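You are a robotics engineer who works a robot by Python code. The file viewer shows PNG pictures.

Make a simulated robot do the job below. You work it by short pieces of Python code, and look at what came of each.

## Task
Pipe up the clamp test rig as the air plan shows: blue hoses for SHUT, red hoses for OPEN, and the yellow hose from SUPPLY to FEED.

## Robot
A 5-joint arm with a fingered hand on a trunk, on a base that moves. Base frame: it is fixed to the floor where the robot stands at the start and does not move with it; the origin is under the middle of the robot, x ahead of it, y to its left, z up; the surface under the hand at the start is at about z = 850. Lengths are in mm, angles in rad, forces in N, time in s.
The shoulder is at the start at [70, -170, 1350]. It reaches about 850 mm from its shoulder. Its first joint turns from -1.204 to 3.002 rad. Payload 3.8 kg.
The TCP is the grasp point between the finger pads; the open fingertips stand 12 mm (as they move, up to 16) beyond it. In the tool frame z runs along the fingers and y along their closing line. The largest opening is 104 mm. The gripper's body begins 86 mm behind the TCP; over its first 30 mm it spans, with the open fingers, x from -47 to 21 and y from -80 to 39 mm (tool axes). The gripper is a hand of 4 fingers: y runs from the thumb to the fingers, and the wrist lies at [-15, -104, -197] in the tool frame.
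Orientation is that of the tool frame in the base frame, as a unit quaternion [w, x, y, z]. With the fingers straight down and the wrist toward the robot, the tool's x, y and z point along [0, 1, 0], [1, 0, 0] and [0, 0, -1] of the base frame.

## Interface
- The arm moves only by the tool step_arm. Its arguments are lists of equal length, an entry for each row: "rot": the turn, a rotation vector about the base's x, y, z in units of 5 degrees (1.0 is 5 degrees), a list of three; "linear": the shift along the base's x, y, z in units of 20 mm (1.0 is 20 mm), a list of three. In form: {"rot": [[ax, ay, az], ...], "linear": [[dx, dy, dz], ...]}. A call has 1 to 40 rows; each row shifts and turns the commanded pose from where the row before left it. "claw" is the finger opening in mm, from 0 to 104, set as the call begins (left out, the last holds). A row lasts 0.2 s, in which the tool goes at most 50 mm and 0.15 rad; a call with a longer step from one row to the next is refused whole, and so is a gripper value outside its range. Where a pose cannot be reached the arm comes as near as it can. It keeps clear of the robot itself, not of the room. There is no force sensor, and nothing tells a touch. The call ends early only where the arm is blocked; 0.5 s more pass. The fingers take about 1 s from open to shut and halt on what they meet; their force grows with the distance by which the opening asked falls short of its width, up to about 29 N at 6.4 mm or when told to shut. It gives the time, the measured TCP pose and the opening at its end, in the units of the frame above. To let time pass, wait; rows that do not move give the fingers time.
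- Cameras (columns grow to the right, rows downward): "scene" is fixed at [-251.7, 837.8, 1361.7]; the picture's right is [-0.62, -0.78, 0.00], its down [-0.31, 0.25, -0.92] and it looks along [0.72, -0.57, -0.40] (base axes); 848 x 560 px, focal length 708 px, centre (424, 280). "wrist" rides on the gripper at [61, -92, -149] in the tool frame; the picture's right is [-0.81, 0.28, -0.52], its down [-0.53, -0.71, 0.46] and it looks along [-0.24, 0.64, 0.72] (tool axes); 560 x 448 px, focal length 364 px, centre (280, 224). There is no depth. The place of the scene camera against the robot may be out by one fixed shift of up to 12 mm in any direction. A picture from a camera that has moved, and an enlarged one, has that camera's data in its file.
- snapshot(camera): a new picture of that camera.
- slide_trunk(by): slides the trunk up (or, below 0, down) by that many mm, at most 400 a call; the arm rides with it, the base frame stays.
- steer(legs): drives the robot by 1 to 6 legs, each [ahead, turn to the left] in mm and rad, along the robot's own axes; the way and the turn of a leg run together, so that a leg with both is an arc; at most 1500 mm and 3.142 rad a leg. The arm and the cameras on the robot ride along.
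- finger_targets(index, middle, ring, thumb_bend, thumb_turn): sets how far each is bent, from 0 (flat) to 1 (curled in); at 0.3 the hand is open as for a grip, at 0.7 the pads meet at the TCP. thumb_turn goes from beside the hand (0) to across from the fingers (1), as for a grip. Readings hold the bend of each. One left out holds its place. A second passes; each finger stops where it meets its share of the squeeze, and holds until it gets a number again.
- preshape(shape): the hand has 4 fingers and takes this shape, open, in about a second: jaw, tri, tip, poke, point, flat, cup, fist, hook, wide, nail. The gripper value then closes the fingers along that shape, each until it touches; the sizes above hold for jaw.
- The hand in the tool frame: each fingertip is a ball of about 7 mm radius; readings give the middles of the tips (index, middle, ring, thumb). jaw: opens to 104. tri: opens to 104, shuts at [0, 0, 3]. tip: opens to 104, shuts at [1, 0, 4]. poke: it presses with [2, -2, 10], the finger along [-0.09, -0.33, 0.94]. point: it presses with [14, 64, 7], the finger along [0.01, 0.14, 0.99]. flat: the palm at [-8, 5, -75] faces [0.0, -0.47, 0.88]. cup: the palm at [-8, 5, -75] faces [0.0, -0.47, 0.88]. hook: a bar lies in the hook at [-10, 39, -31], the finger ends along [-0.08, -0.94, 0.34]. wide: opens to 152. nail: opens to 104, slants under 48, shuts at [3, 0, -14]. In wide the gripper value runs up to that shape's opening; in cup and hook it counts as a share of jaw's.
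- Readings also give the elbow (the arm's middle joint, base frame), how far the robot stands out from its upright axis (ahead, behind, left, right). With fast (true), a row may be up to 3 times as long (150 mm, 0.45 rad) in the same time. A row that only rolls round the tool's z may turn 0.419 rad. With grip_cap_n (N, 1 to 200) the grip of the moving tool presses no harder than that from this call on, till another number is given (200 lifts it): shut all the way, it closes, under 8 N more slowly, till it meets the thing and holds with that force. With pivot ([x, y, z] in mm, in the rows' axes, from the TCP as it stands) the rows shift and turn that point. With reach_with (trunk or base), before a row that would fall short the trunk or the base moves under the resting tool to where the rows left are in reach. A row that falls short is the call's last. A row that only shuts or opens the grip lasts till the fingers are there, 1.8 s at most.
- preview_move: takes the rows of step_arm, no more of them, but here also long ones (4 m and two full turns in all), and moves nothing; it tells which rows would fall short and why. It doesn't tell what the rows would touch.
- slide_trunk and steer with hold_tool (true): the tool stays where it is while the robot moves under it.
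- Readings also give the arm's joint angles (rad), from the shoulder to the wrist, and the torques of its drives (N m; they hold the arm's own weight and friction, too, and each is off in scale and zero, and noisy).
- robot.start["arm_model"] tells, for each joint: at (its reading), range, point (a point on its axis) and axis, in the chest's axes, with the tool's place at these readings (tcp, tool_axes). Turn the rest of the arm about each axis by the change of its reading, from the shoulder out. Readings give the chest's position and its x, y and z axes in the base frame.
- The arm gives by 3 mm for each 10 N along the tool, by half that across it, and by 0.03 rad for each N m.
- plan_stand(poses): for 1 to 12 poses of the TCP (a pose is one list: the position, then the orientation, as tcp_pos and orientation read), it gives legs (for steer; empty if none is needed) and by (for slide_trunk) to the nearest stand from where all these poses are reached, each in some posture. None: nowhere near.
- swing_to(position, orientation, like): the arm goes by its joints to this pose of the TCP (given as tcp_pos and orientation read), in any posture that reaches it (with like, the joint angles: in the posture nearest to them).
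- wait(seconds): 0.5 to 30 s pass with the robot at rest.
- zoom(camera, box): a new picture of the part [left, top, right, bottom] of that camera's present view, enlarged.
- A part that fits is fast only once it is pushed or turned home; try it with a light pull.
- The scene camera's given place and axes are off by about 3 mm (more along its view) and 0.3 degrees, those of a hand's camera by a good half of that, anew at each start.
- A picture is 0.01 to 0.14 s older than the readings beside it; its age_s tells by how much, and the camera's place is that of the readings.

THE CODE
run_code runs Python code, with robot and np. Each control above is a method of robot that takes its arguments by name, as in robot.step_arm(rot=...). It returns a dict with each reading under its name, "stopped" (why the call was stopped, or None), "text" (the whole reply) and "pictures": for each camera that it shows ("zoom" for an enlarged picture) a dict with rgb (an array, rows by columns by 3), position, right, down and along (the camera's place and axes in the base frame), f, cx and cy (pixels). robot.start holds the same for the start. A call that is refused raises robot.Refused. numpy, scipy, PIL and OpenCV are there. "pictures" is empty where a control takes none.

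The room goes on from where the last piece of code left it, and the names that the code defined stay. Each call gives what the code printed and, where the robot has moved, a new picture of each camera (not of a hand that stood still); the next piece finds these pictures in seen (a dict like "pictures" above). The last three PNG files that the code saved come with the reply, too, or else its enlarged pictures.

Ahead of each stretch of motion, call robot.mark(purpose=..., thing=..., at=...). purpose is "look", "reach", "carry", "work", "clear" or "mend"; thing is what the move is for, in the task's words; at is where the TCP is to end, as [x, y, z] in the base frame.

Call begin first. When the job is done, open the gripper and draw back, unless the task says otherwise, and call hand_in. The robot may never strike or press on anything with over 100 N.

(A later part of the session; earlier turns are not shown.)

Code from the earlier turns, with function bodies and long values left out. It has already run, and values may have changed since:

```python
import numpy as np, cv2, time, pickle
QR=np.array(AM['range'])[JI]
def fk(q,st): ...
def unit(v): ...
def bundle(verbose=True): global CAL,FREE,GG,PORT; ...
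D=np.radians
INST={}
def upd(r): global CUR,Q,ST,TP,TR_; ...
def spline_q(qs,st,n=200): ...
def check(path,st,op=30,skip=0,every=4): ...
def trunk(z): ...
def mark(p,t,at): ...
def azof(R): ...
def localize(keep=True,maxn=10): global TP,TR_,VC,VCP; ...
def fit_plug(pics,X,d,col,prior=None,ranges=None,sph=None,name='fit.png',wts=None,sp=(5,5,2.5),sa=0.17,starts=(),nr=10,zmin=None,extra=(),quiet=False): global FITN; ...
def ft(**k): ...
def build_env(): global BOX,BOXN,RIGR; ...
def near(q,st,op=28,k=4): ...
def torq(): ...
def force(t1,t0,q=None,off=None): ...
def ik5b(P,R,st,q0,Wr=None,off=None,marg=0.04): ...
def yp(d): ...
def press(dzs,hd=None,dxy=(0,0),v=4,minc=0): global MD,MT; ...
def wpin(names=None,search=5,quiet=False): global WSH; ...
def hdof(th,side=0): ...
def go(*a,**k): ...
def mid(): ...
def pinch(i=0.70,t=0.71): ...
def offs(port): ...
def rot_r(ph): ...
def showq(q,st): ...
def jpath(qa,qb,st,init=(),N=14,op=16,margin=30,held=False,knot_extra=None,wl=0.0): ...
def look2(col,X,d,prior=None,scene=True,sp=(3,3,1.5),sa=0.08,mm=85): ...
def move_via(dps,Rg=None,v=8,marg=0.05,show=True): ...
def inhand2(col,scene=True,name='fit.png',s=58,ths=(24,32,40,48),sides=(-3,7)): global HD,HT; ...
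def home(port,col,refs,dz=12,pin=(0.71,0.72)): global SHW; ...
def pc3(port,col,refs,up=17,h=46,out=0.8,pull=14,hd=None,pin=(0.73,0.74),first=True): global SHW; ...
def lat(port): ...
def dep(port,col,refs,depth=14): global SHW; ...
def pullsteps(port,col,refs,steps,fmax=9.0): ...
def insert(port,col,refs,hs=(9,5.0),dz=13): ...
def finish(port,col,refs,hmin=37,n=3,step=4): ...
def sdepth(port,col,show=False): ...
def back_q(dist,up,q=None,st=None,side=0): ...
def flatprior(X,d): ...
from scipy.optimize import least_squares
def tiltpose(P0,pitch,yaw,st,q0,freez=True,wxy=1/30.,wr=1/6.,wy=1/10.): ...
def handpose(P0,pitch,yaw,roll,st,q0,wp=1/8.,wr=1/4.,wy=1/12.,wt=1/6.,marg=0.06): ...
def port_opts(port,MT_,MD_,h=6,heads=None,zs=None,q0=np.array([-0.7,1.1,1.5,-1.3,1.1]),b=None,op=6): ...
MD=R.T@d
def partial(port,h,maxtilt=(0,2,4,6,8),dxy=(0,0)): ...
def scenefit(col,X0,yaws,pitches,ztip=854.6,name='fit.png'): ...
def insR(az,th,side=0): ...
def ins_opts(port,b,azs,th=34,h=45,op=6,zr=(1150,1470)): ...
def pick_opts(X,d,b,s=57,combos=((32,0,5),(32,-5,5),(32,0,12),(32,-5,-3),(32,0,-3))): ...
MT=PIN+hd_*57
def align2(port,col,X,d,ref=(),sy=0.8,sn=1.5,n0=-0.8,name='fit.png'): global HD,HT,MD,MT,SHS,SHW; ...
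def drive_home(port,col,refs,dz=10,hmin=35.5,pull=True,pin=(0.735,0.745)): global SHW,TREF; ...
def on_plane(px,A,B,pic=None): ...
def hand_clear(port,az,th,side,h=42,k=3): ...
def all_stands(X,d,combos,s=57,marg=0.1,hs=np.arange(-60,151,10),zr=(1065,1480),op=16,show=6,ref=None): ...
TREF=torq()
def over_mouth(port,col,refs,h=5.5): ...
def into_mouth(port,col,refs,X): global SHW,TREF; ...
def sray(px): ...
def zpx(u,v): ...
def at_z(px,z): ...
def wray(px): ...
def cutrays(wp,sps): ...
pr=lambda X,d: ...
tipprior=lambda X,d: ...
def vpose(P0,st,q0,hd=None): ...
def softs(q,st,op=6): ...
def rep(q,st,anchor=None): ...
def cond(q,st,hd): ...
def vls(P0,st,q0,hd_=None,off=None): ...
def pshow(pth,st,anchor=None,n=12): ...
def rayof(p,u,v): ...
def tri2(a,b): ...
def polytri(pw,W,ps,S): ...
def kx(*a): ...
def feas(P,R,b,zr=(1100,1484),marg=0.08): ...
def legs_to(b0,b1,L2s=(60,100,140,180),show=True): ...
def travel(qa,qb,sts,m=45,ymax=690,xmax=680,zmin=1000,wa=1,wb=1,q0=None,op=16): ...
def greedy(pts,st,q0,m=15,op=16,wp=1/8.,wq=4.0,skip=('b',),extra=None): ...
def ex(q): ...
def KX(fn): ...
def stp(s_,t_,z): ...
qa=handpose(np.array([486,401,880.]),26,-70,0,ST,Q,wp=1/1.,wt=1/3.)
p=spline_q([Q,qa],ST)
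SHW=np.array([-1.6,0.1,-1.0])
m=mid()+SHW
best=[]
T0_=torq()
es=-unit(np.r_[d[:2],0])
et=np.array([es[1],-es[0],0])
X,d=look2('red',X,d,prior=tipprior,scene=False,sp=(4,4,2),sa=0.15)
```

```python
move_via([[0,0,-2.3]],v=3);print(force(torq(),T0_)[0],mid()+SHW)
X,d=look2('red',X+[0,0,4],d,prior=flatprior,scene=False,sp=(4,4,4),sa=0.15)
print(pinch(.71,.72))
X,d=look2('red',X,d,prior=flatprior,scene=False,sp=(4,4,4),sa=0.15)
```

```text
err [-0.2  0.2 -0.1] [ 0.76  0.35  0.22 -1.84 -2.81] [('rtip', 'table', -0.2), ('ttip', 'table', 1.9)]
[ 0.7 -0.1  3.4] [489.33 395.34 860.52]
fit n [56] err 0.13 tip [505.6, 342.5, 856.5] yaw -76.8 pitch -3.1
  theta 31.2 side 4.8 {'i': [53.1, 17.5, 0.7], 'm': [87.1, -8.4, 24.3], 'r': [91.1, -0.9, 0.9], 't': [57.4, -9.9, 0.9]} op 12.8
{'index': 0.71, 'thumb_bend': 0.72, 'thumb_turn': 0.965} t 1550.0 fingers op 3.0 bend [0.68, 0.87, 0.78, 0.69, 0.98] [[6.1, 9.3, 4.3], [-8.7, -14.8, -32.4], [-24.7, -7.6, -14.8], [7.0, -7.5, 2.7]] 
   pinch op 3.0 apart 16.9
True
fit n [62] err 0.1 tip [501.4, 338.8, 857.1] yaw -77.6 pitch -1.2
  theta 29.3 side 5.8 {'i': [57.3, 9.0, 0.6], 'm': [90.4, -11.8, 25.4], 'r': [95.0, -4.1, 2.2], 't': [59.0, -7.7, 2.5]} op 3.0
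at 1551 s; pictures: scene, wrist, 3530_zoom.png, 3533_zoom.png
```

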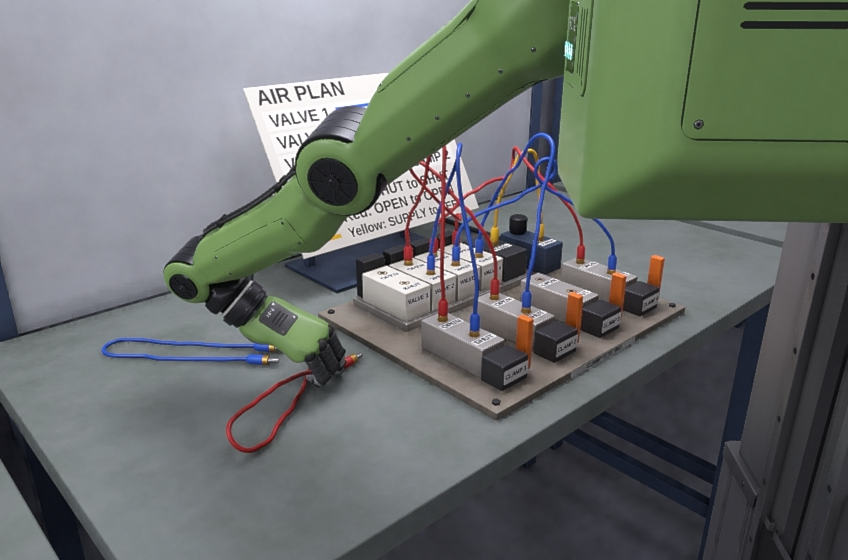

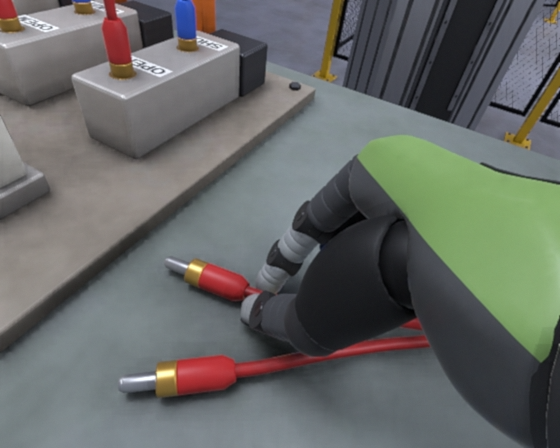

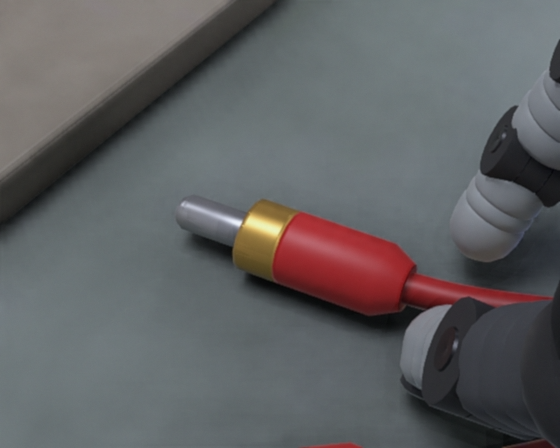

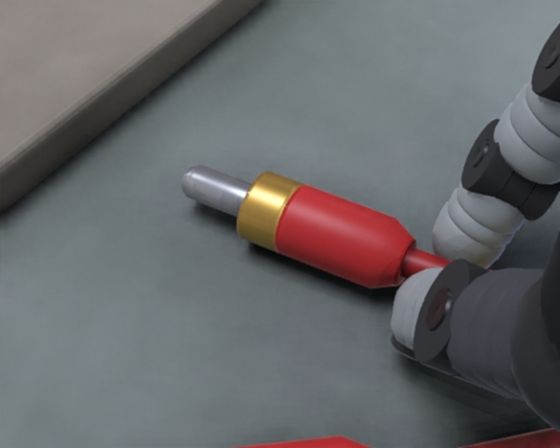

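```python
HD=hdof(38,3)
for az in (-55,-65,-75,-85):
    for q,z in feas(PORT['V1O']+[0,0,62],insR(az,37,3),ST[:3],marg=0.05):
        s=np.r_[ST[:3],z];print(az,round(z),q.round(2),'cond',round(cond(q,s,HD)),softs(q,s),[(n[0],n[1],round(n[2])) for n in near(q,s-[0,0,0,22],6,12) if n[1]!='arch'][:2])
print(ST)
```

```text
-65 1375 [-0.56  1.23  1.86 -1.33  0.76] cond 1 {} [('itip', 'sol1', 23), ('idip', 'sol1', 26)]
-75 1368 [-0.36  1.1   1.81 -1.51  0.63] cond 17 {} [('itip', 'sol1', 23), ('idip', 'sol1', 25)]
-85 1350 [-0.21  1.04  1.76 -1.68  0.58] cond 33 {'d': [(2, 'fa')]} [('itip', 'sol1', 23), ('idip', 'sol1', 24)]
[ -65.6   399.7     0.85 1399.8 ]
at 1551 s; pictures: none, as the robot has not moved
```

```python
for h in (0.85,0.95,1.05):
  for az in (-50,-58,-80,-90,-100):
    for q,z in feas(PORT['V1O']+[0,0,58],insR(az,37,3),np.r_[ST[:2],h],marg=0.05):
        s=np.r_[ST[:2],h,z];print(h,az,round(z),q.round(2),'cond',round(cond(q,s,HD)),softs(q,s),softs(q,s-[0,0,0,22]),[(n[0],n[1],round(n[2])) for n in near(q,s-[0,0,0,22],6,12) if n[1]!='arch'][:1])
```

```text
0.85 -58 1369 [-0.8   1.45  1.89 -1.22  1.02] cond 0 {} {'d': [(0, 'fa')]} [('itip', 'sol1', 20)]
0.85 -80 1357 [-0.29  1.06  1.79 -1.59  0.6 ] cond 25 {'d': [(2, 'fa')]} {'d': [(-14, 'fa')]} [('itip', 'sol1', 19)]
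0.85 -90 1334 [-0.14  1.02  1.74 -1.77  0.56] cond 40 {'d': [(0, 'fa'), (1, 'fa')]} {'d': [(-11, 'fa'), (-8, 'fa')]} [('itip', 'sol1', 19)]
0.85 -100 1296 [ 0.01  1.02  1.69 -1.94  0.52] cond 54 {'d': [(-31, 'fa')]} {'d': [(-42, 'fa')], 'q': [(3, 'fa')]} [('itip', 'sol1', 20)]
0.95 -80 1410 [-0.44  1.06  1.66 -1.47  0.79] cond 3 {} {} [('itip', 'sol1', 19)]
0.95 -90 1406 [-0.29  1.    1.58 -1.61  0.74] cond 12 {} {} [('itip', 'sol1', 19)]
0.95 -100 1397 [-0.16  0.96  1.49 -1.73  0.73] cond 20 {} {} [('itip', 'sol1', 20)]
1.05 -80 1452 [-0.56  1.04  1.54 -1.37  0.93] cond 16 {} {} [('itip', 'sol1', 19)]
1.05 -90 1460 [-0.39  0.96  1.42 -1.47  0.87] cond 8 {} {} [('itip', 'sol1', 19)]
1.05 -100 1463 [-0.24  0.91  1.28 -1.56  0.85] cond 0 {} {} [('itip', 'sol1', 20)]
at 1551 s; pictures: none, as the robot has not moved
```

```python
(qf,zf),=feas(PORT['V1O']+[0,6,72],insR(-85,37,3),ST[:3],marg=0.05);print(qf.round(2),zf)
qa=handpose(np.array([492,395,905.]),22,-80,-5,ST,Q,wp=1/2.)
def fx(p,R,q):
    tip=p+58*(R@HD);return [max(0,R[2,1]-0.05)*100,max(0,905-tip[2])*0.3*(q[4]>-2.2),max(0,(345 if q[4]<-0.6 else 225)-p[1])*0.3,max(0,p[0]-610)*0.3]
p2=jpath(qa,qf,ST,op=6,margin=30,held=True,knot_extra=KX(fx));pth=spline_q([Q,qa]+list(p2[25::25])+[p2[-1]],ST);print(check(pth,ST,op=6));pshow(pth,ST,n=12)
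```

```text
[-0.19  1.04  1.78 -1.7   0.56] 1352.6621600723245
[ 0.88  0.37  0.09 -1.88 -2.58] [492. 395. 905.] x (-84, 36) z (-86, -54) roll 1.0
path: min clear (0.3, 'rtip', 'table') at 0.0 self 136 z 862.0 1050.0 len 303.0
(np.float64(0.2560863188028861), np.float64(135.91720070294062))
[0.75, 0.35, 0.25, -1.85, -2.82] roll 4 ([490, 397, 862], 'plug', (-76, -10)) tip [504, 342, 852] {} [('rtip', 'table', 0)] 
[0.88, 0.37, 0.1, -1.88, -2.6] roll 2 ([492, 397, 903], 'plug', (-87, -2)) tip [496, 340, 901] {} [('rtip', 'table', 37)] 
[0.85, 0.39, 0.17, -1.87, -2.27] roll -11 ([503, 384, 913], 'plug', (-99, 7)) tip [494, 328, 919] {} [('rdip', 'table', 42)] 
[0.8, 0.41, 0.3, -1.87, -1.92] roll -28 ([515, 375, 920], 'plug', (-115, 11)) tip [492, 324, 931] {} [('rdip', 'table', 44)] 
[0.72, 0.43, 0.47, -1.88, -1.6] roll -44 ([524, 366, 928], 'plug', (-129, 9)) tip [488, 322, 937] {} [('rpip', 'table', 46)] 
[0.63, 0.46, 0.67, -1.9, -1.3] roll -59 ([531, 357, 936], 'plug', (-142, 2)) tip [486, 322, 938] {} [('rpip', 'table', 53)] 
[0.53, 0.5, 0.88, -1.91, -1.01] roll -70 ([536, 348, 945], 'plug', (-151, -9)) tip [487, 321, 936] {} [('rpip', 'table', 67)] 
[0.42, 0.54, 1.1, -1.92, -0.74] roll -68 ([541, 338, 955], 'plug', (-158, -22)) tip [492, 318, 933] {} [('itip', 'plate', 78)] 
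[0.31, 0.6, 1.31, -1.91, -0.47] roll -56 ([545, 326, 967], 'plug', (-163, -37)) tip [501, 313, 933] {} [('fa', 'arch', 57)] 
[0.18, 0.67, 1.51, -1.89, -0.21] roll -42 ([548, 314, 981], 'plug', (-167, -51)) tip [513, 305, 937] {} [('fa', 'arch', 46)] 
[0.05, 0.76, 1.69, -1.86, 0.06] roll -27 ([552, 298, 998], 'plug', (-170, -65)) tip [529, 295, 946] {} [('fa', 'arch', 35)] 
[-0.09, 0.87, 1.82, -1.8, 0.31] roll -15 ([561, 281, 1017], 'plug', (-176, -78)) tip [549, 280, 962] {} [('fa', 'arch', 40)] 
[-0.17, 0.99, 1.81, -1.74, 0.5] roll -6 ([586, 250, 1034], 'plug', (-172, -87)) tip [583, 249, 977] {} [('rtip', 'arch', 39)] 
[-0.19, 1.04, 1.78, -1.7, 0.56] roll -3 ([602, 234, 1044], 'plug', (-85, -89)) tip [602, 233, 987] {} [('rtip', 'arch', 26)]
at 1551 s; pictures: none, as the robot has not moved
```

```python
mark('carry','red hose plug to VALVE 1 OPEN',PORT['V1O']+[0,0,70])
print(pinch(.72,.73))
i1=int(np.argmin(np.abs(np.array(pth)[:,4]+0.4)));go(pth[:i1+1],v=12,w=0.10,acc=4,v1=3,quiet=True);print(Q.round(2),CUR['opening'])
```

```text
{'index': 0.72, 'thumb_bend': 0.73, 'thumb_turn': 0.965} t 1551.5 fingers op 3.1 bend [0.68, 0.87, 0.78, 0.69, 0.98] [[6.6, 10.4, 3.8], [-8.7, -15.5, -33.6], [-24.7, -7.6, -14.8], [7.5, -8.6, 2.3]] 
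   pinch op 2.8 apart 19.1
True
[ 0.27  0.61  1.36 -1.91 -0.4 ] 3.3
at 1559 s; pictures: scene, wrist
```

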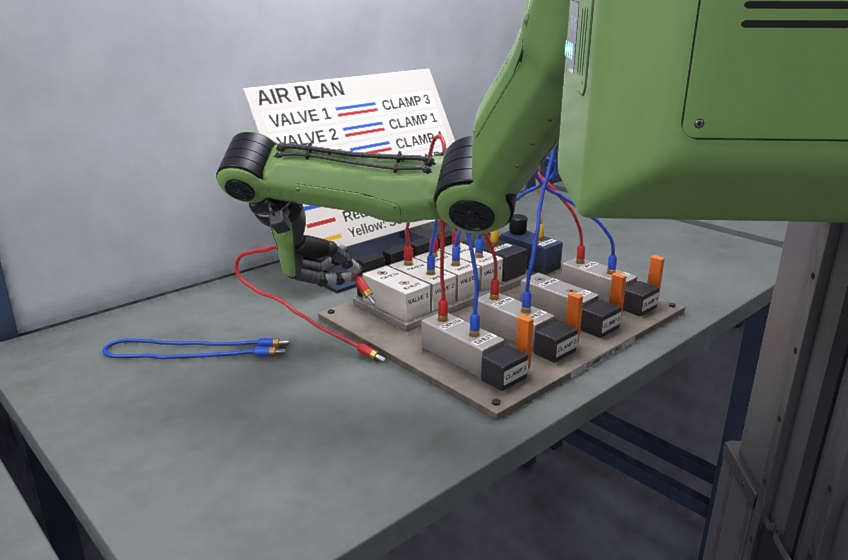

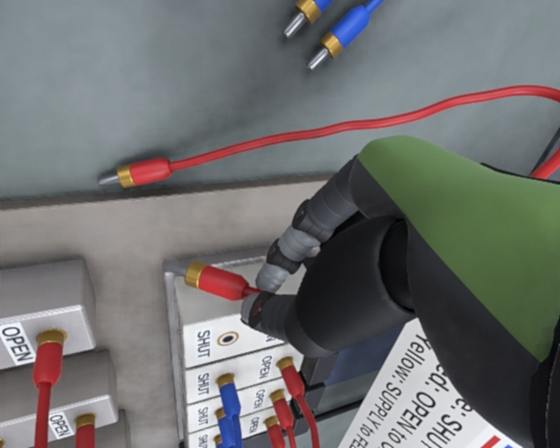

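```python
go(pth[i1:],v=12,w=0.09,acc=4,v1=3,quiet=True);print(Q.round(2),CUR['opening'])
r=inhand2('red',scene=True)
```

```text
[-0.2   1.04  1.79 -1.7   0.56] 3.2
t 1563.2 n [49, 53] tip [598.5, 231.7, 983.9] yaw/pitch 157 -85.1 | theta 34.7 side -1.4 op 3.2 s/y/deep {'i': [56.8, 7.1, -3.3], 'm': [90.4, -20.6, -23.9], 'r': [93.1, -11.3, 0.1], 't': [56.8, -10.9, -3.3]}
at 1563 s; pictures: scene, wrist, fit.png
```

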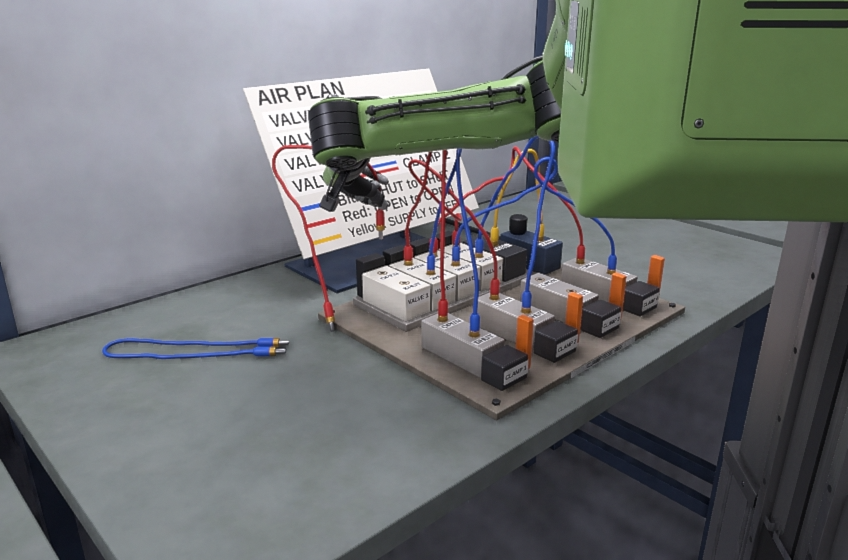

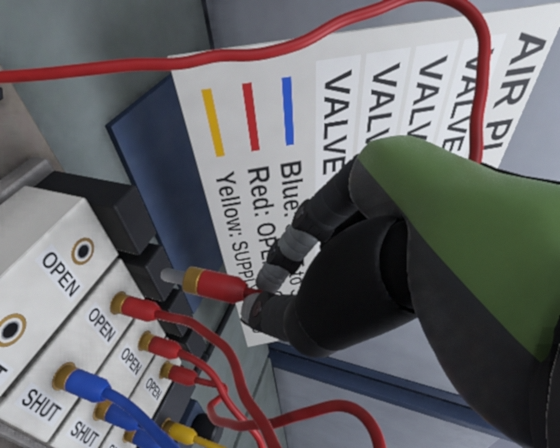

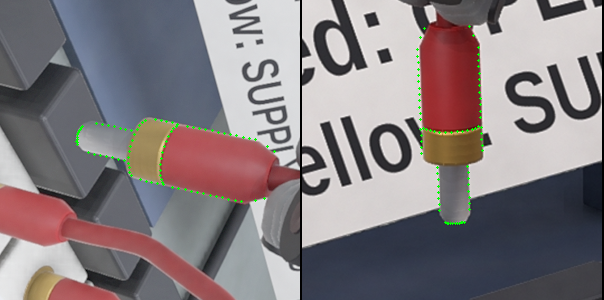

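```python
for az in (-80,-85,-90):
    for q,z in feas(PORT['V1O']+[0,0,62],insR(az,34.7,-1.4),ST[:3],marg=0.05):
        s=np.r_[ST[:3],z];print(az,round(z),q.round(2),round(cond(q,s,HD)),softs(q,s-[0,0,0,20]))
refs=['V1S','C3O']
X,d=r;z0=ST[3];trunk(ST[3]-46);X=X+[0,0,ST[3]-z0]
X,d=align2('V1O','red',X,d,ref=refs)
```

```text
-80 1323 [-0.34  1.16  1.88 -1.67  0.69] 27 {'d': [(-20, 'fa')]}
-85 1310 [-0.25  1.12  1.86 -1.76  0.64] 36 {'d': [(-20, 'fa'), (0, 'fa')]}
-90 1293 [-0.16  1.11  1.84 -1.86  0.6 ] 46 {'d': [(-18, 'fa'), (-12, 'fa')], 'q': [(2, 'fa')]}
t 1564.3 stopped None tcp [599.9, 231.5, 1003.2] op 3.2 st [-65.6, 397.7, 0.85, 1353.8] q [-0.19, 1.04, 1.78, -1.71, 0.56] model-meas [0.9, -0.4, 0.2] 0.05
  theta 35.0 side -0.8 {'i': [57.6, 7.6, 1.5], 'm': [91.6, -18.5, 23.6], 'r': [94.0, -10.7, -1.0], 't': [57.7, -10.3, 2.5]} op 3.2
   n [63, 64] tip-port [-4.16, 3.73, 14.42] tilt [-3.9, 1.9] parallax 22.0 prior [-1.9  1.8]
at 1565 s; pictures: scene, wrist, fit.png
```

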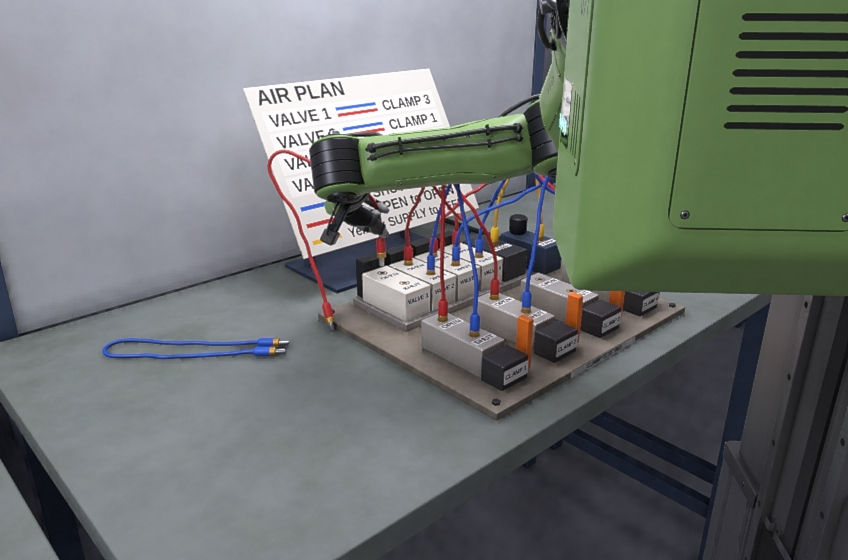

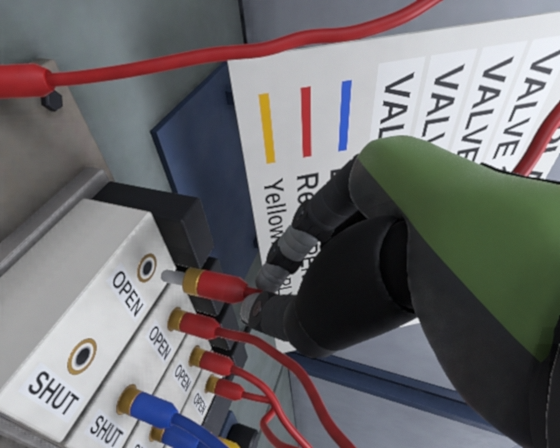

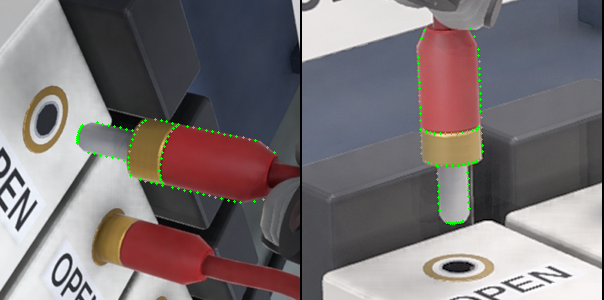

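```python
def tilt_pose(port,h,st,q0,wt=1.0,wq=8.0):
    def res(q):
        t,R,_,_=fk(q,st);return np.r_[(t+R@MT-PORT[port]-[0,0,h])*3,np.degrees((R@MD)[:2])*wt,(q-q0)*wq]
    q=least_squares(res,np.clip(q0,QR[:,0]+.05,QR[:,1]-.05),bounds=(QR[:,0]+.04,QR[:,1]-.04)).x;t,R,_,_=fk(q,st)
    print(round(st[3]),q.round(2),'az',round(azof(R)),'tilt',np.degrees((R@MD)[:2]).round(1),'cond',round(cond(q,st,HD)),softs(q,st-[0,0,0,22]));return q
for dz in (0,-10,-20,-30):
    tilt_pose('V1O',5.5,ST+[0,0,0,dz],Q)
print(partial('V1O',5.5))
```

```text
1354 [-0.35  1.12  1.83 -1.57  0.67] az -78 tilt [-2.   1.7] cond 20 {'d': [(-12, 'fa')]}
1344 [-0.32  1.12  1.84 -1.62  0.66] az -80 tilt [-1.4  1.2] cond 24 {'d': [(-15, 'fa')]}
1334 [-0.29  1.11  1.85 -1.67  0.65] az -81 tilt [-0.9  0.8] cond 29 {'d': [(-18, 'fa')]}
1324 [-0.26  1.11  1.85 -1.72  0.63] az -83 tilt [-0.6  0.5] cond 33 {'d': [(-19, 'fa')]}
tilt left 0 [-0.88  1.56  1.95 -1.33  1.19] az -60 [('fa', 'arch', 20.3), ('wr1', 'arch', 25.4), ('flange', 'arch', 26.1)]
[-0.88  1.56  1.95 -1.33  1.19]
at 1565 s; pictures: none, as the robot has not moved
```

```python
def over2(port,col,refs,h=5.5,wt=1.0,wq=8.0):
    q=tilt_pose(port,h,ST,Q,wt,wq);t,R,_,_=fk(Q,ST);X_=t+R@MT
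    qh=(Q+q)/2;t2,R2,_,_=fk(qh,ST);qh=ik5b((X_+PORT[port]+[0,0,h])/2+[0,0,0.8],R2,ST,qh,None,MT,0.03)[0]
    go(spline_q([Q,qh,q],ST),v=7,w=0.04,acc=4,v1=3,quiet=True);t,R,_,_=fk(Q,ST)
    return align2(port,col,t+R@MT,R@MD,ref=refs)
trunk(ST[3]-7)
r=over2('V1O','red',refs)
```

```text
t 1565.5 stopped None tcp [600.0, 231.3, 995.5] op 3.2 st [-66.2, 397.4, 0.85, 1346.5] q [-0.19, 1.04, 1.78, -1.71, 0.56] model-meas [-0.6, -0.7, 0.4] 0.15
1346 [-0.33  1.12  1.84 -1.6   0.66] az -79 tilt [-1.5  1.3] cond 23 {'d': [(-14, 'fa')]}
  theta 33.8 side -3.6 {'i': [57.2, 7.5, 3.9], 'm': [89.5, -20.1, 26.7], 'r': [92.8, -12.4, 2.2], 't': [56.5, -10.4, 5.0]} op 3.2
   n [56, 42] tip-port [-0.5, 0.21, 5.47] tilt [-4.7, 1.9] parallax 15.0 prior [-2.1  3.4]
at 1567 s; pictures: scene, wrist, fit.png
```

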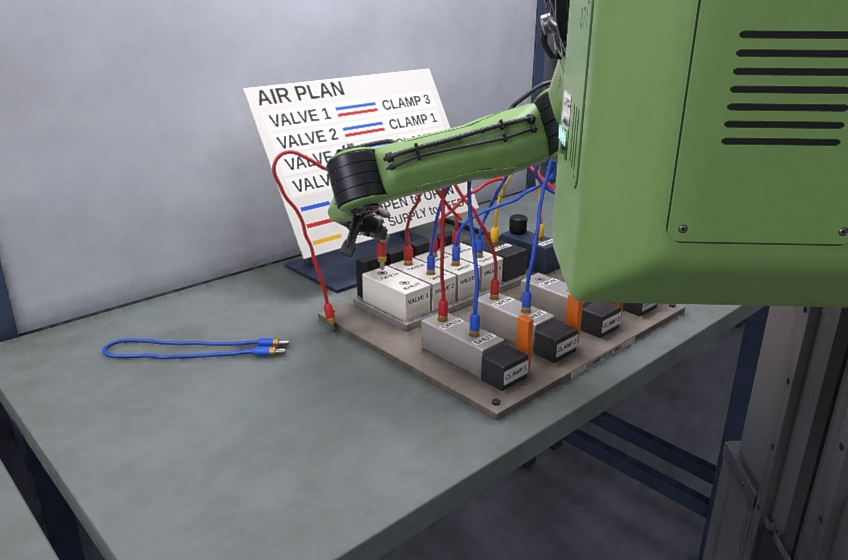

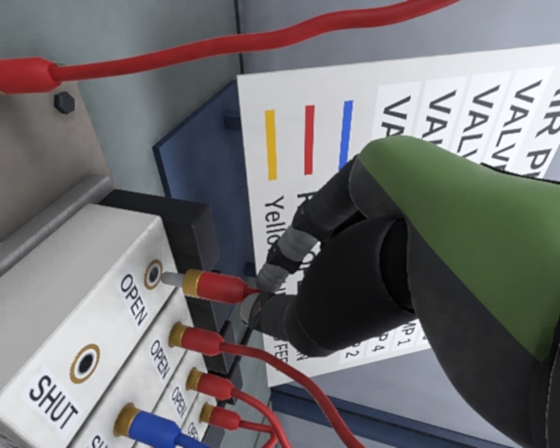

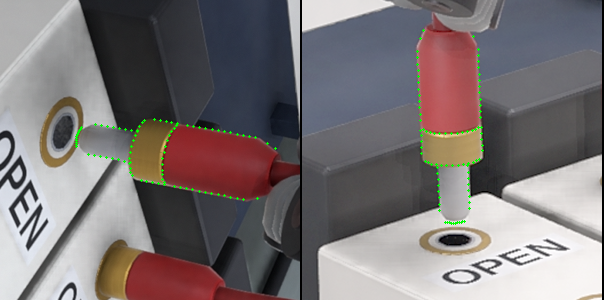

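```python
ok=into_mouth('V1O','red',refs,r[0]);print(ok,Q.round(2))
```

```text
t 1568.5 az -72 op 3.2 clear 3
wpin ['V1S'] [-0.8 -1.8  1.3] res 0.03
seat n [48, 41] tip-port [-0.2, 0.1, -4.1] top leans [5.8, -2.9]
  theta 31.9 side -4.4 {'i': [59.1, 6.1, 3.0], 'm': [90.1, -21.9, 26.9], 'r': [94.4, -14.3, 2.5], 't': [58.0, -11.8, 4.1]} op 3.2
  out/left/up  mid [0.9, 1.7, 54.6] index [1.4, 10.7, 54.4] thumb [0.4, -7.2, 54.9] az -72 op 3.2 [('fa', 'arch', 7.6), ('fa', 'arch', 17.4)]
True [-0.45  1.18  1.87 -1.48  0.74]
at 1569 s; pictures: scene, wrist, 3554_zoom.png, 3555_zoom.png, 3556_zoom.png
```

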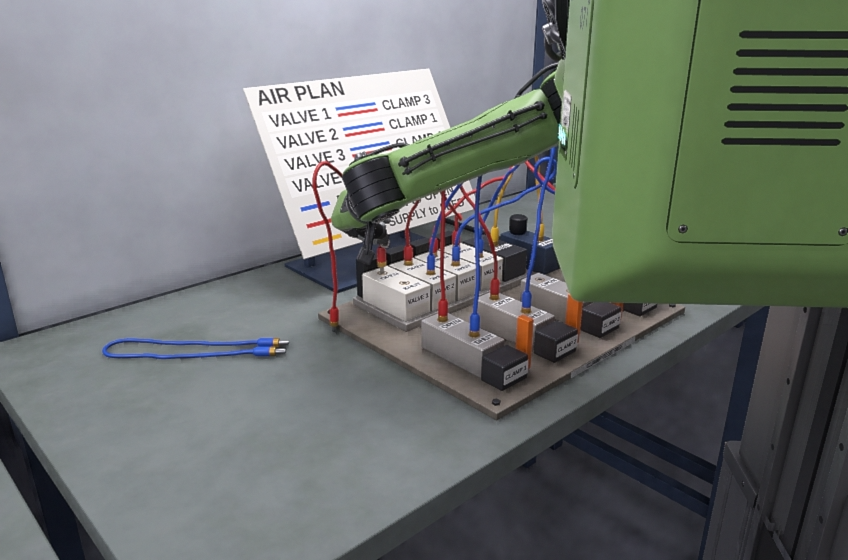

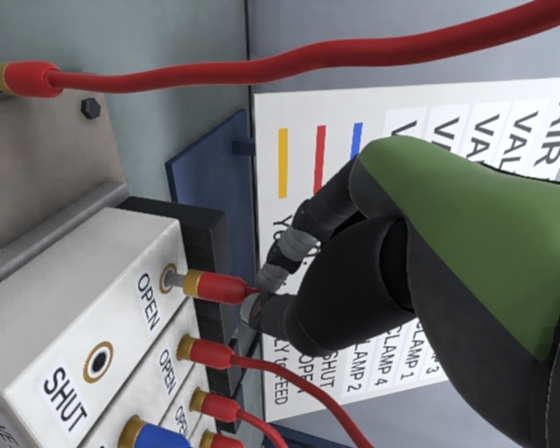

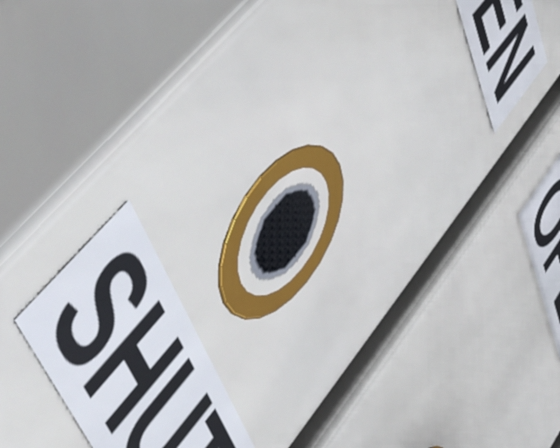

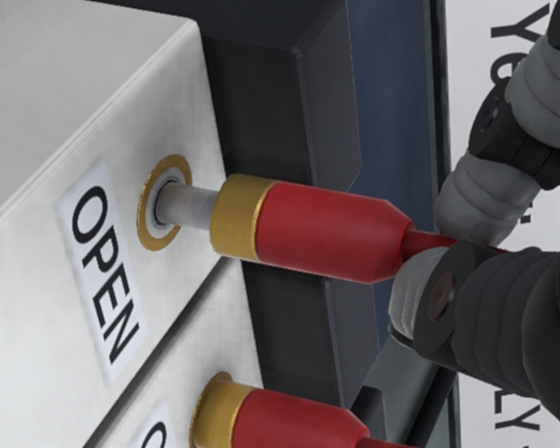

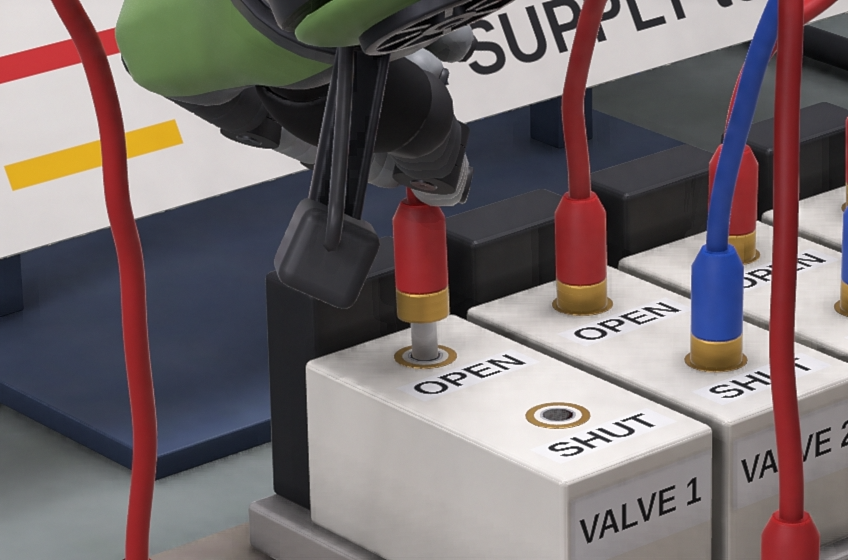

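```python
a=D(azof(TR_));o=np.array([np.cos(a),np.sin(a)]);l=np.array([-o[1],o[0]])
press([-1,-2],dxy=lat('V1O')-1.2*l-1.0*o,minc=-40);SHW=wpin(refs);print(offs('V1O').round(1))
print('HOME',drive_home('V1O','red',refs,dz=10,hmin=35,pin=(.728,.738),pull=False))
```

```text
t 1569.3 tcp [600.6, 229.4, 984.5] op 3.2 torq [ 1.89 13.69  2.13  0.08  0.17] F [ 1.1 -0.1  2. ]
wpin ['V1S'] [-0.1 -0.8  0.9] res 0.01
[-2.2  0.4 53.3]
{'index': 0.728, 'thumb_bend': 0.738, 'thumb_turn': 0.965} t 1570.1 fingers op 3.2 bend [0.68, 0.87, 0.78, 0.69, 0.98] [[6.8, 10.1, 4.2], [-8.7, -15.5, -33.6], [-24.7, -7.6, -14.8], [7.1, -7.8, 3.1]] 
   pinch op 3.2 apart 17.9
t 1571.5 stopped None tcp [599.4, 229.4, 975.7] op 3.0 st [-66.9, 398.1, 0.85, 1336.0] q [-0.51, 1.22, 1.89, -1.45, 0.78] model-meas [0.3, 0.1, -1.7] 0.08
wpin ['V1S'] [-0.8 -1.3  0.9] res 0.02
>>> F [-1.6  0.5  6.1] offs [-1.9 -1.7 44.9]
t 1572.8 tcp [602.5, 229.4, 973.9] op 3.0 torq [-0.13  9.87  1.86  0.72  0.38] F [-0.1 -0.1  8.2]
wpin ['V1S'] [-0.7 -2.2  1.7] res 0.03
>>> F [-0.1 -0.1  8.2] offs [ 0.   0.9 43.9] op 3.0
t 1574.0 stopped None tcp [602.5, 229.5, 969.2] op 2.9 st [-65.4, 398.6, 0.85, 1335.2] q [-0.55, 1.25, 1.89, -1.4, 0.81] model-meas [0.7, 0.5, 0.5] 0.11
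wpin ['V1S'] [-0.5 -1.7  1.6] res 0.02
>>> F [0.2 0.7 7.2] offs [-0.2  1.4 39.4] op 2.9
t 1574.9 stopped None tcp [601.3, 229.8, 968.1] op 3.0 st [-68.4, 399.1, 0.85, 1331.1] q [-0.55, 1.25, 1.89, -1.41, 0.8] model-meas [-1.9, 0.9, -1.5] 0.14
wpin ['V1S'] [-0.7 -0.5 -0. ] res 0.01
>>> F [ 0.2 -1.2 10.7] offs [-2.6  1.5 36.6] op 3.0
t 1576.7 stopped None tcp [600.8, 231.6, 964.8] op 2.3 st [-68.2, 399.2, 0.85, 1326.9] q [-0.55, 1.25, 1.9, -1.41, 0.8] model-meas [-1.5, 0.3, -1.1] 0.18
wpin ['V1S'] [ 0.2 -0.6  1.3] res 0.02
>>> F [-1.8  0.8 15.4] offs [-3.1  2.4 35.5] op 2.3
t 1578.1 stopped None tcp [600.1, 232.7, 964.3] op 1.8 st [-69.3, 398.5, 0.849, 1322.6] q [-0.55, 1.26, 1.9, -1.42, 0.81] model-meas [-1.0, -1.2, -2.8] 0.23
wpin ['V1S'] [-1.  -1.   0.3] res 0.02
>>> F [-0.6 -0.1 21.5] offs [-4.6  0.7 33.9] op 1.8
wpin ['V1S'] [-1.  -1.   0.3] res 0.02
seat n [28, 13] tip-port [0.6, -0.4, -14.5] top leans [-1.2, 2.4]
  theta 38.8 side 0.2 {'i': [46.8, 8.3, 3.8], 'm': [82.8, -16.4, 23.2], 'r': [85.1, -8.7, -0.4], 't': [50.3, -7.5, 2.0]} op 1.8
>>> DEPTH 14.5
  out/left/up  mid [-4.6, 0.7, 33.9] index [-5.4, 8.6, 32.1] thumb [-3.7, -7.2, 35.6] az -67 op 1.8 [('fa', 'arch', -0.3), ('fa', 'arch', 4.5)]
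HOME False
at 1578 s; pictures: scene, wrist, 3574_zoom.png, 3575_zoom.png, 3576_zoom.png
```

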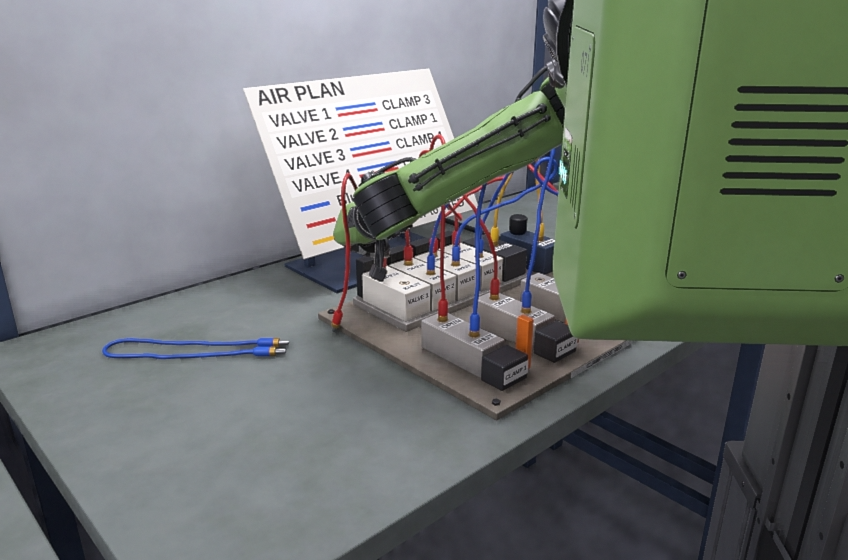

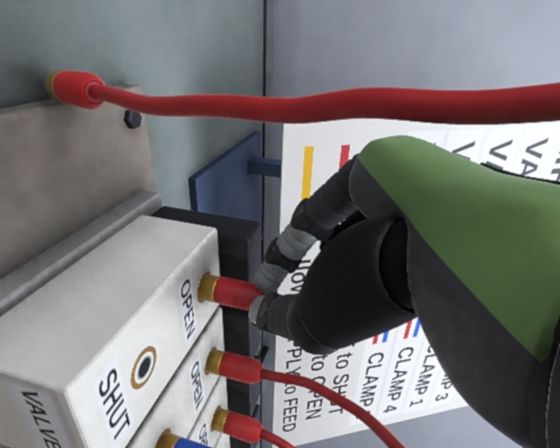

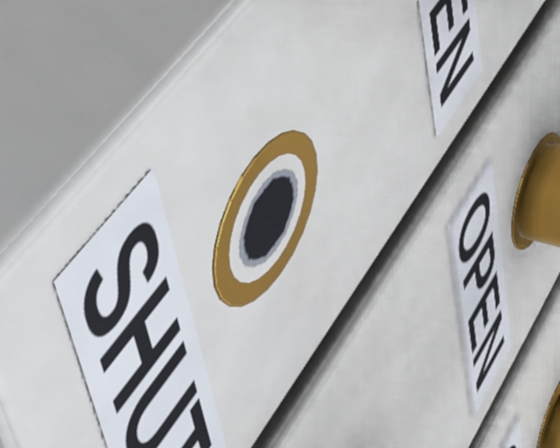

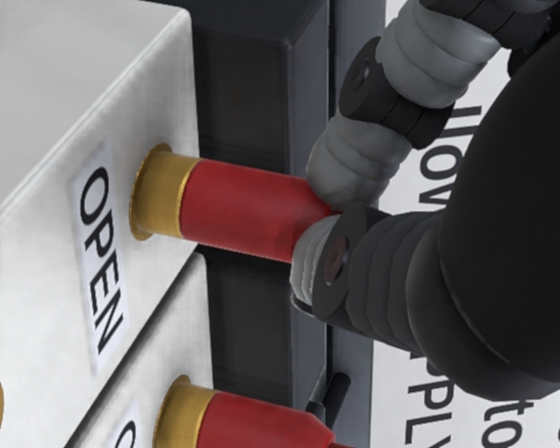

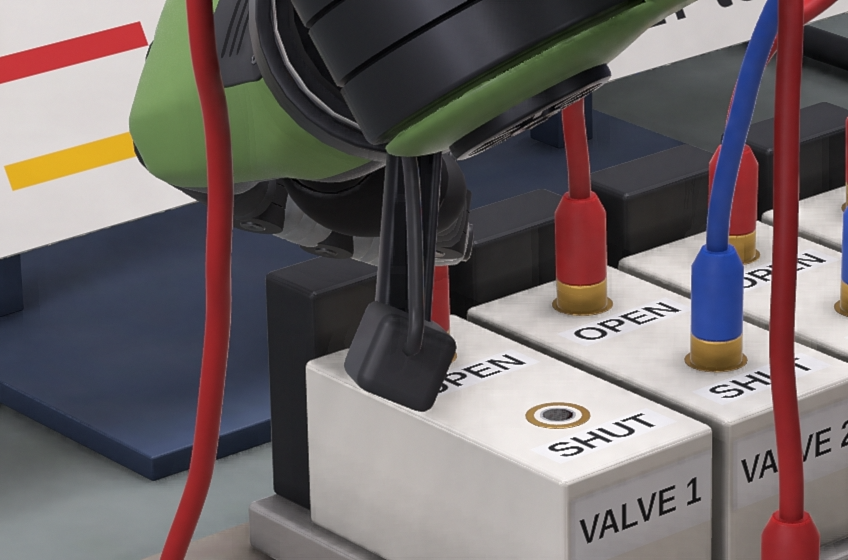

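```python
def light_pull(port,col,refs,first=None,n=4,lim=-3.0):
    mark('work',f'{col} hose plug in {port}, light pull',PORT[port]+[0,0,46])
    F=force(torq(),TREF)[0];trunk(ST[3]+(first if first else (F[2]+3)/2.0))
    for k in range(n):
        F=force(torq(),TREF)[0];print('>>> PULL',F,'op',CUR['opening'])
        if F[2]<lim or ST[3]>1484: break
        trunk(ST[3]+(3 if F[2]>1.5 else 1.6))
    dd=dep(port,col,refs,15);print('>>> DEPTH',round(dd,1));return dd
light_pull('V1O','red',refs)
```

```text
t 1579.0 stopped None tcp [601.1, 232.0, 969.9] op 0.1 st [-65.8, 398.7, 0.85, 1334.0] q [-0.55, 1.25, 1.9, -1.41, 0.81] model-meas [-0.2, -0.2, -0.7] 0.15
>>> PULL [-3.7  3.8  0.5] op 0.1
t 1579.8 stopped None tcp [601.1, 231.2, 970.7] op 0.1 st [-66.4, 399.7, 0.85, 1336.2] q [-0.55, 1.25, 1.89, -1.4, 0.81] model-meas [-0.5, 0.4, -0.9] 0.18
>>> PULL [-0.   2.5 -3. ] op 0.1
t 1580.2 stopped None tcp [601.3, 231.2, 971.1] op 0.1 st [-66.0, 399.5, 0.849, 1336.1] q [-0.55, 1.25, 1.9, -1.4, 0.81] model-meas [-0.6, 0.0, -1.3] 0.11
>>> PULL [-1.6  3.5 -3. ] op 0.1
t 1581.0 stopped None tcp [601.3, 231.0, 971.9] op 0.1 st [-65.1, 399.3, 0.85, 1340.1] q [-0.55, 1.25, 1.89, -1.4, 0.81] model-meas [0.1, 0.4, 0.8] 0.11
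>>> PULL [-2.2  4.4 -5.4] op 0.1
wpin ['V1S'] [-0.  -0.1  0.2] res 0.0
seat n [34, 12] tip-port [-0.6, 1.1, -15.2] top leans [4.7, -4.5]
  theta 30.9 side -2.1 {'i': [55.9, 3.2, 10.1], 'm': [86.2, -17.3, 31.2], 'r': [91.5, -12.4, 9.1], 't': [50.6, -3.8, 14.1]} op 0.1
>>> DEPTH 15.2
at 1581 s; pictures: scene, wrist, 3582_zoom.png, 3583_zoom.png, 3584_zoom.png
```

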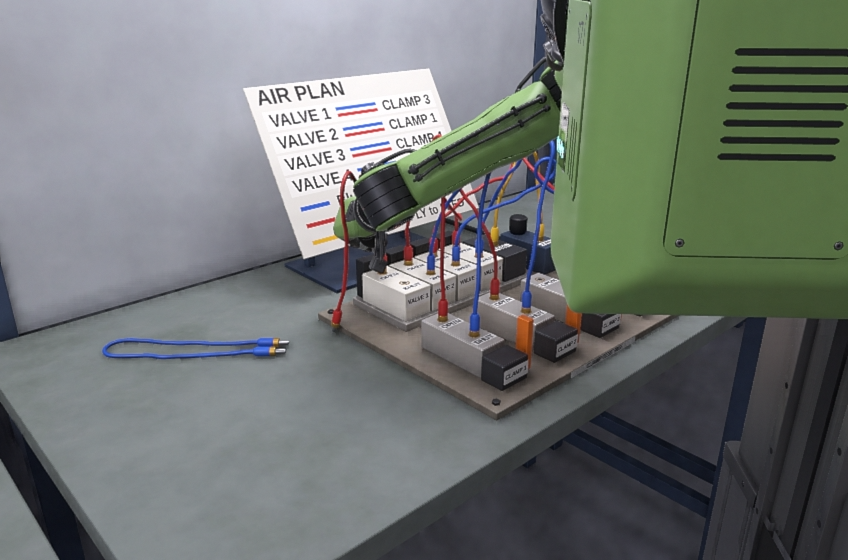

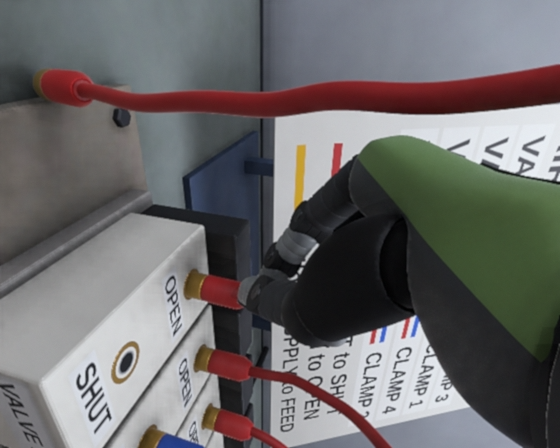

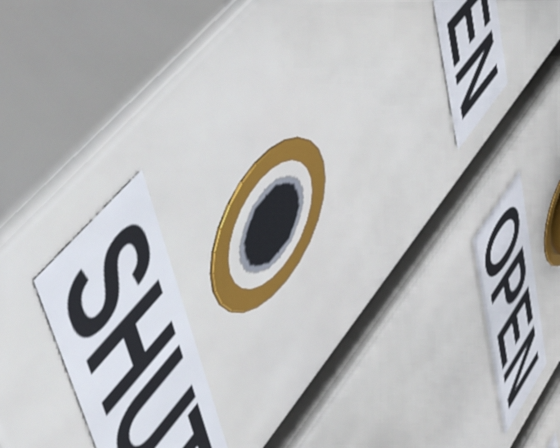

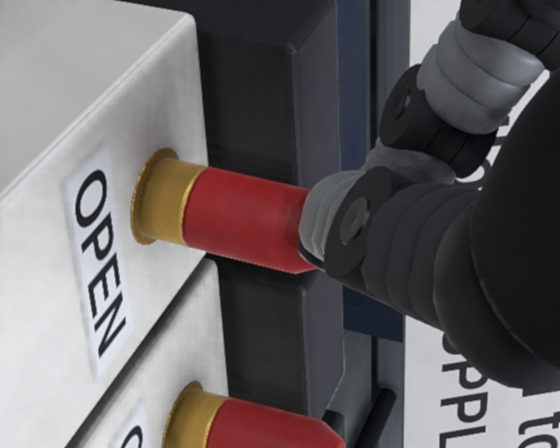

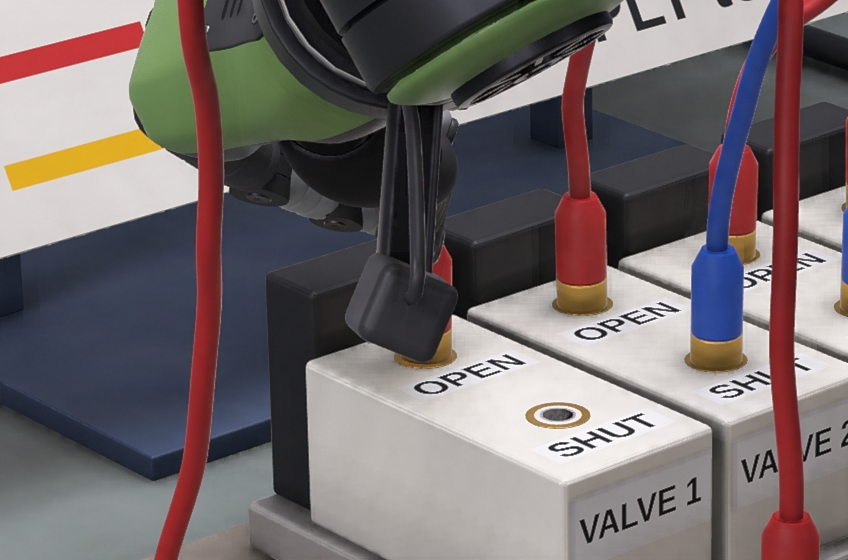

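```python
INST['V1O']='red';build_env()
mark('clear','red hose plug in VALVE 1 OPEN',PORT['V1O']+[-55,45,70])
qs=back_q(62,22,side=-30)
for q in qs: print(q.round(2),showq(q,ST),[(n[0],n[1],round(n[2])) for n in near(q,ST,16,12) if n[1] not in('arch','plugV1O')][:2],softs(q,ST,16))
ft(index=.635,thumb_bend=.65,ring=.55)
if np.abs(qs[-1]-Q).max()<0.6: go(spline_q(qs,ST),v=10,w=0.05,acc=4,v1=3,quiet=True)
```

```text
[-0.55  1.25  1.89 -1.4   0.81] ([601, 232, 966], 'plug', (136, -83), 'z', (-68, -37)) [] {}
[-0.54  1.23  1.97 -1.48  0.79] ([584, 247, 973], 'plug', (137, -83), 'z', (-68, -37)) [] {}
[-0.51  1.21  2.05 -1.55  0.76] ([567, 262, 981], 'plug', (138, -82), 'z', (-68, -38)) [('tip_', 'V1', 61)] {}
[-0.48  1.17  2.12 -1.63  0.72] ([550, 278, 988], 'plug', (138, -81), 'z', (-68, -39)) [('ttip', 'V1', 60), ('tip_', 'V1', 74)] {}
{'index': 0.635, 'thumb_bend': 0.65, 'ring': 0.55} t 1581.9 fingers op 16.0 bend [0.62, 0.86, 0.58, 0.65, 0.99] [[5.9, 15.6, 4.4], [-10.0, -13.5, -30.2], [-26.7, 22.6, -0.2], [4.9, -15.3, 2.4]]
at 1584 s; pictures: scene, wrist
```

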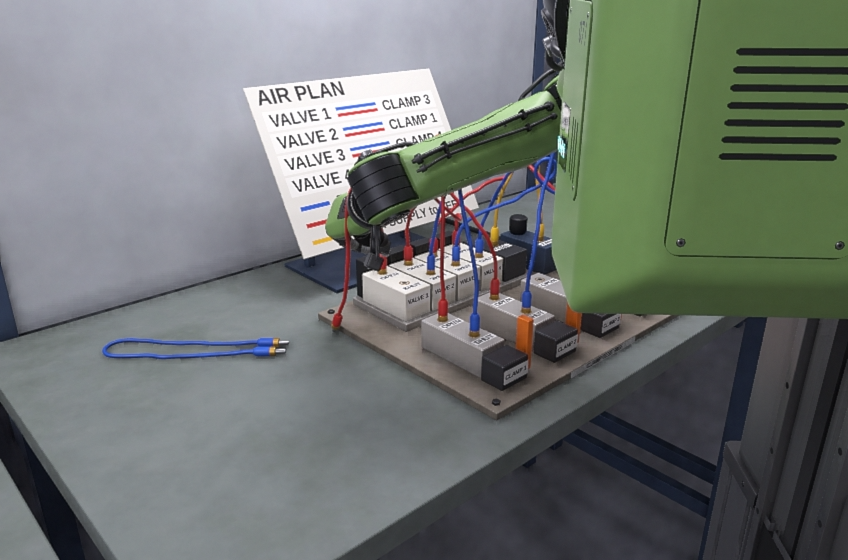

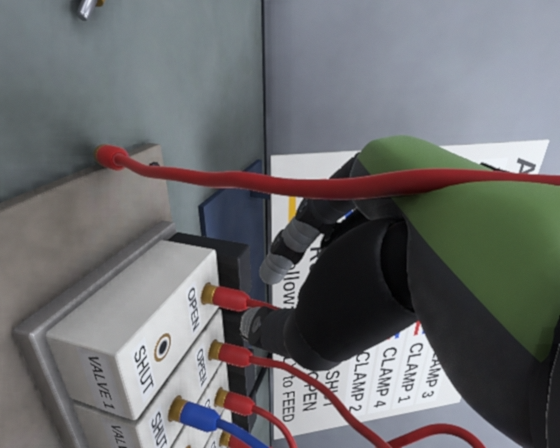

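```python
mark('reach','red hose free plug',[520,340,950])
qa=handpose(np.array([515,290,988.]),-53,118,0,ST,Q,wp=1/3.);qb=handpose(np.array([485,325,978.]),-52,128,0,ST,qa,wp=1/3.)
p=spline_q([Q,qa,qb],ST);c=check(p,ST,op=16);pshow(p,ST,n=3)
if c[0]>-12: go(p,v=10,w=0.06,acc=4,v1=3,quiet=True)
```

```text
[-0.68  1.33  2.26 -1.58  0.93] [515. 290. 988.] x (122, -49) z (-61, -41) roll -1.0
[-0.67  1.26  2.34 -1.51  0.84] [485. 325. 978.] x (131, -43) z (-56, -47) roll -3.0
path: min clear (33.1, 'fa', 'arch') at 0.0 self 185 z 985.0 999.0 len 88.0
[-0.49, 1.19, 2.12, -1.62, 0.74] roll -1 ([550, 275, 990], 'plug', (137, -81)) tip [544, 281, 934] {} [('fa', 'arch', 33)] 
[-0.65, 1.31, 2.21, -1.6, 0.9] roll -1 ([529, 277, 990], 'plug', (136, -81)) tip [522, 284, 934] {} [('fa', 'arch', 51)] 
[-0.68, 1.33, 2.29, -1.57, 0.93] roll -1 ([509, 299, 988], 'plug', (138, -78)) tip [500, 307, 932] {} [('fa', 'arch', 62)] 
[-0.67, 1.26, 2.34, -1.51, 0.84] roll -3 ([486, 324, 979], 'plug', (146, -73)) tip [472, 334, 924] {} [('fa', 'arch', 67)] 
[-0.67, 1.26, 2.34, -1.51, 0.84] roll -3 ([485, 325, 978], 'plug', (146, -73)) tip [471, 334, 924] {} [('fa', 'arch', 67)]
at 1587 s; pictures: scene, wrist
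```

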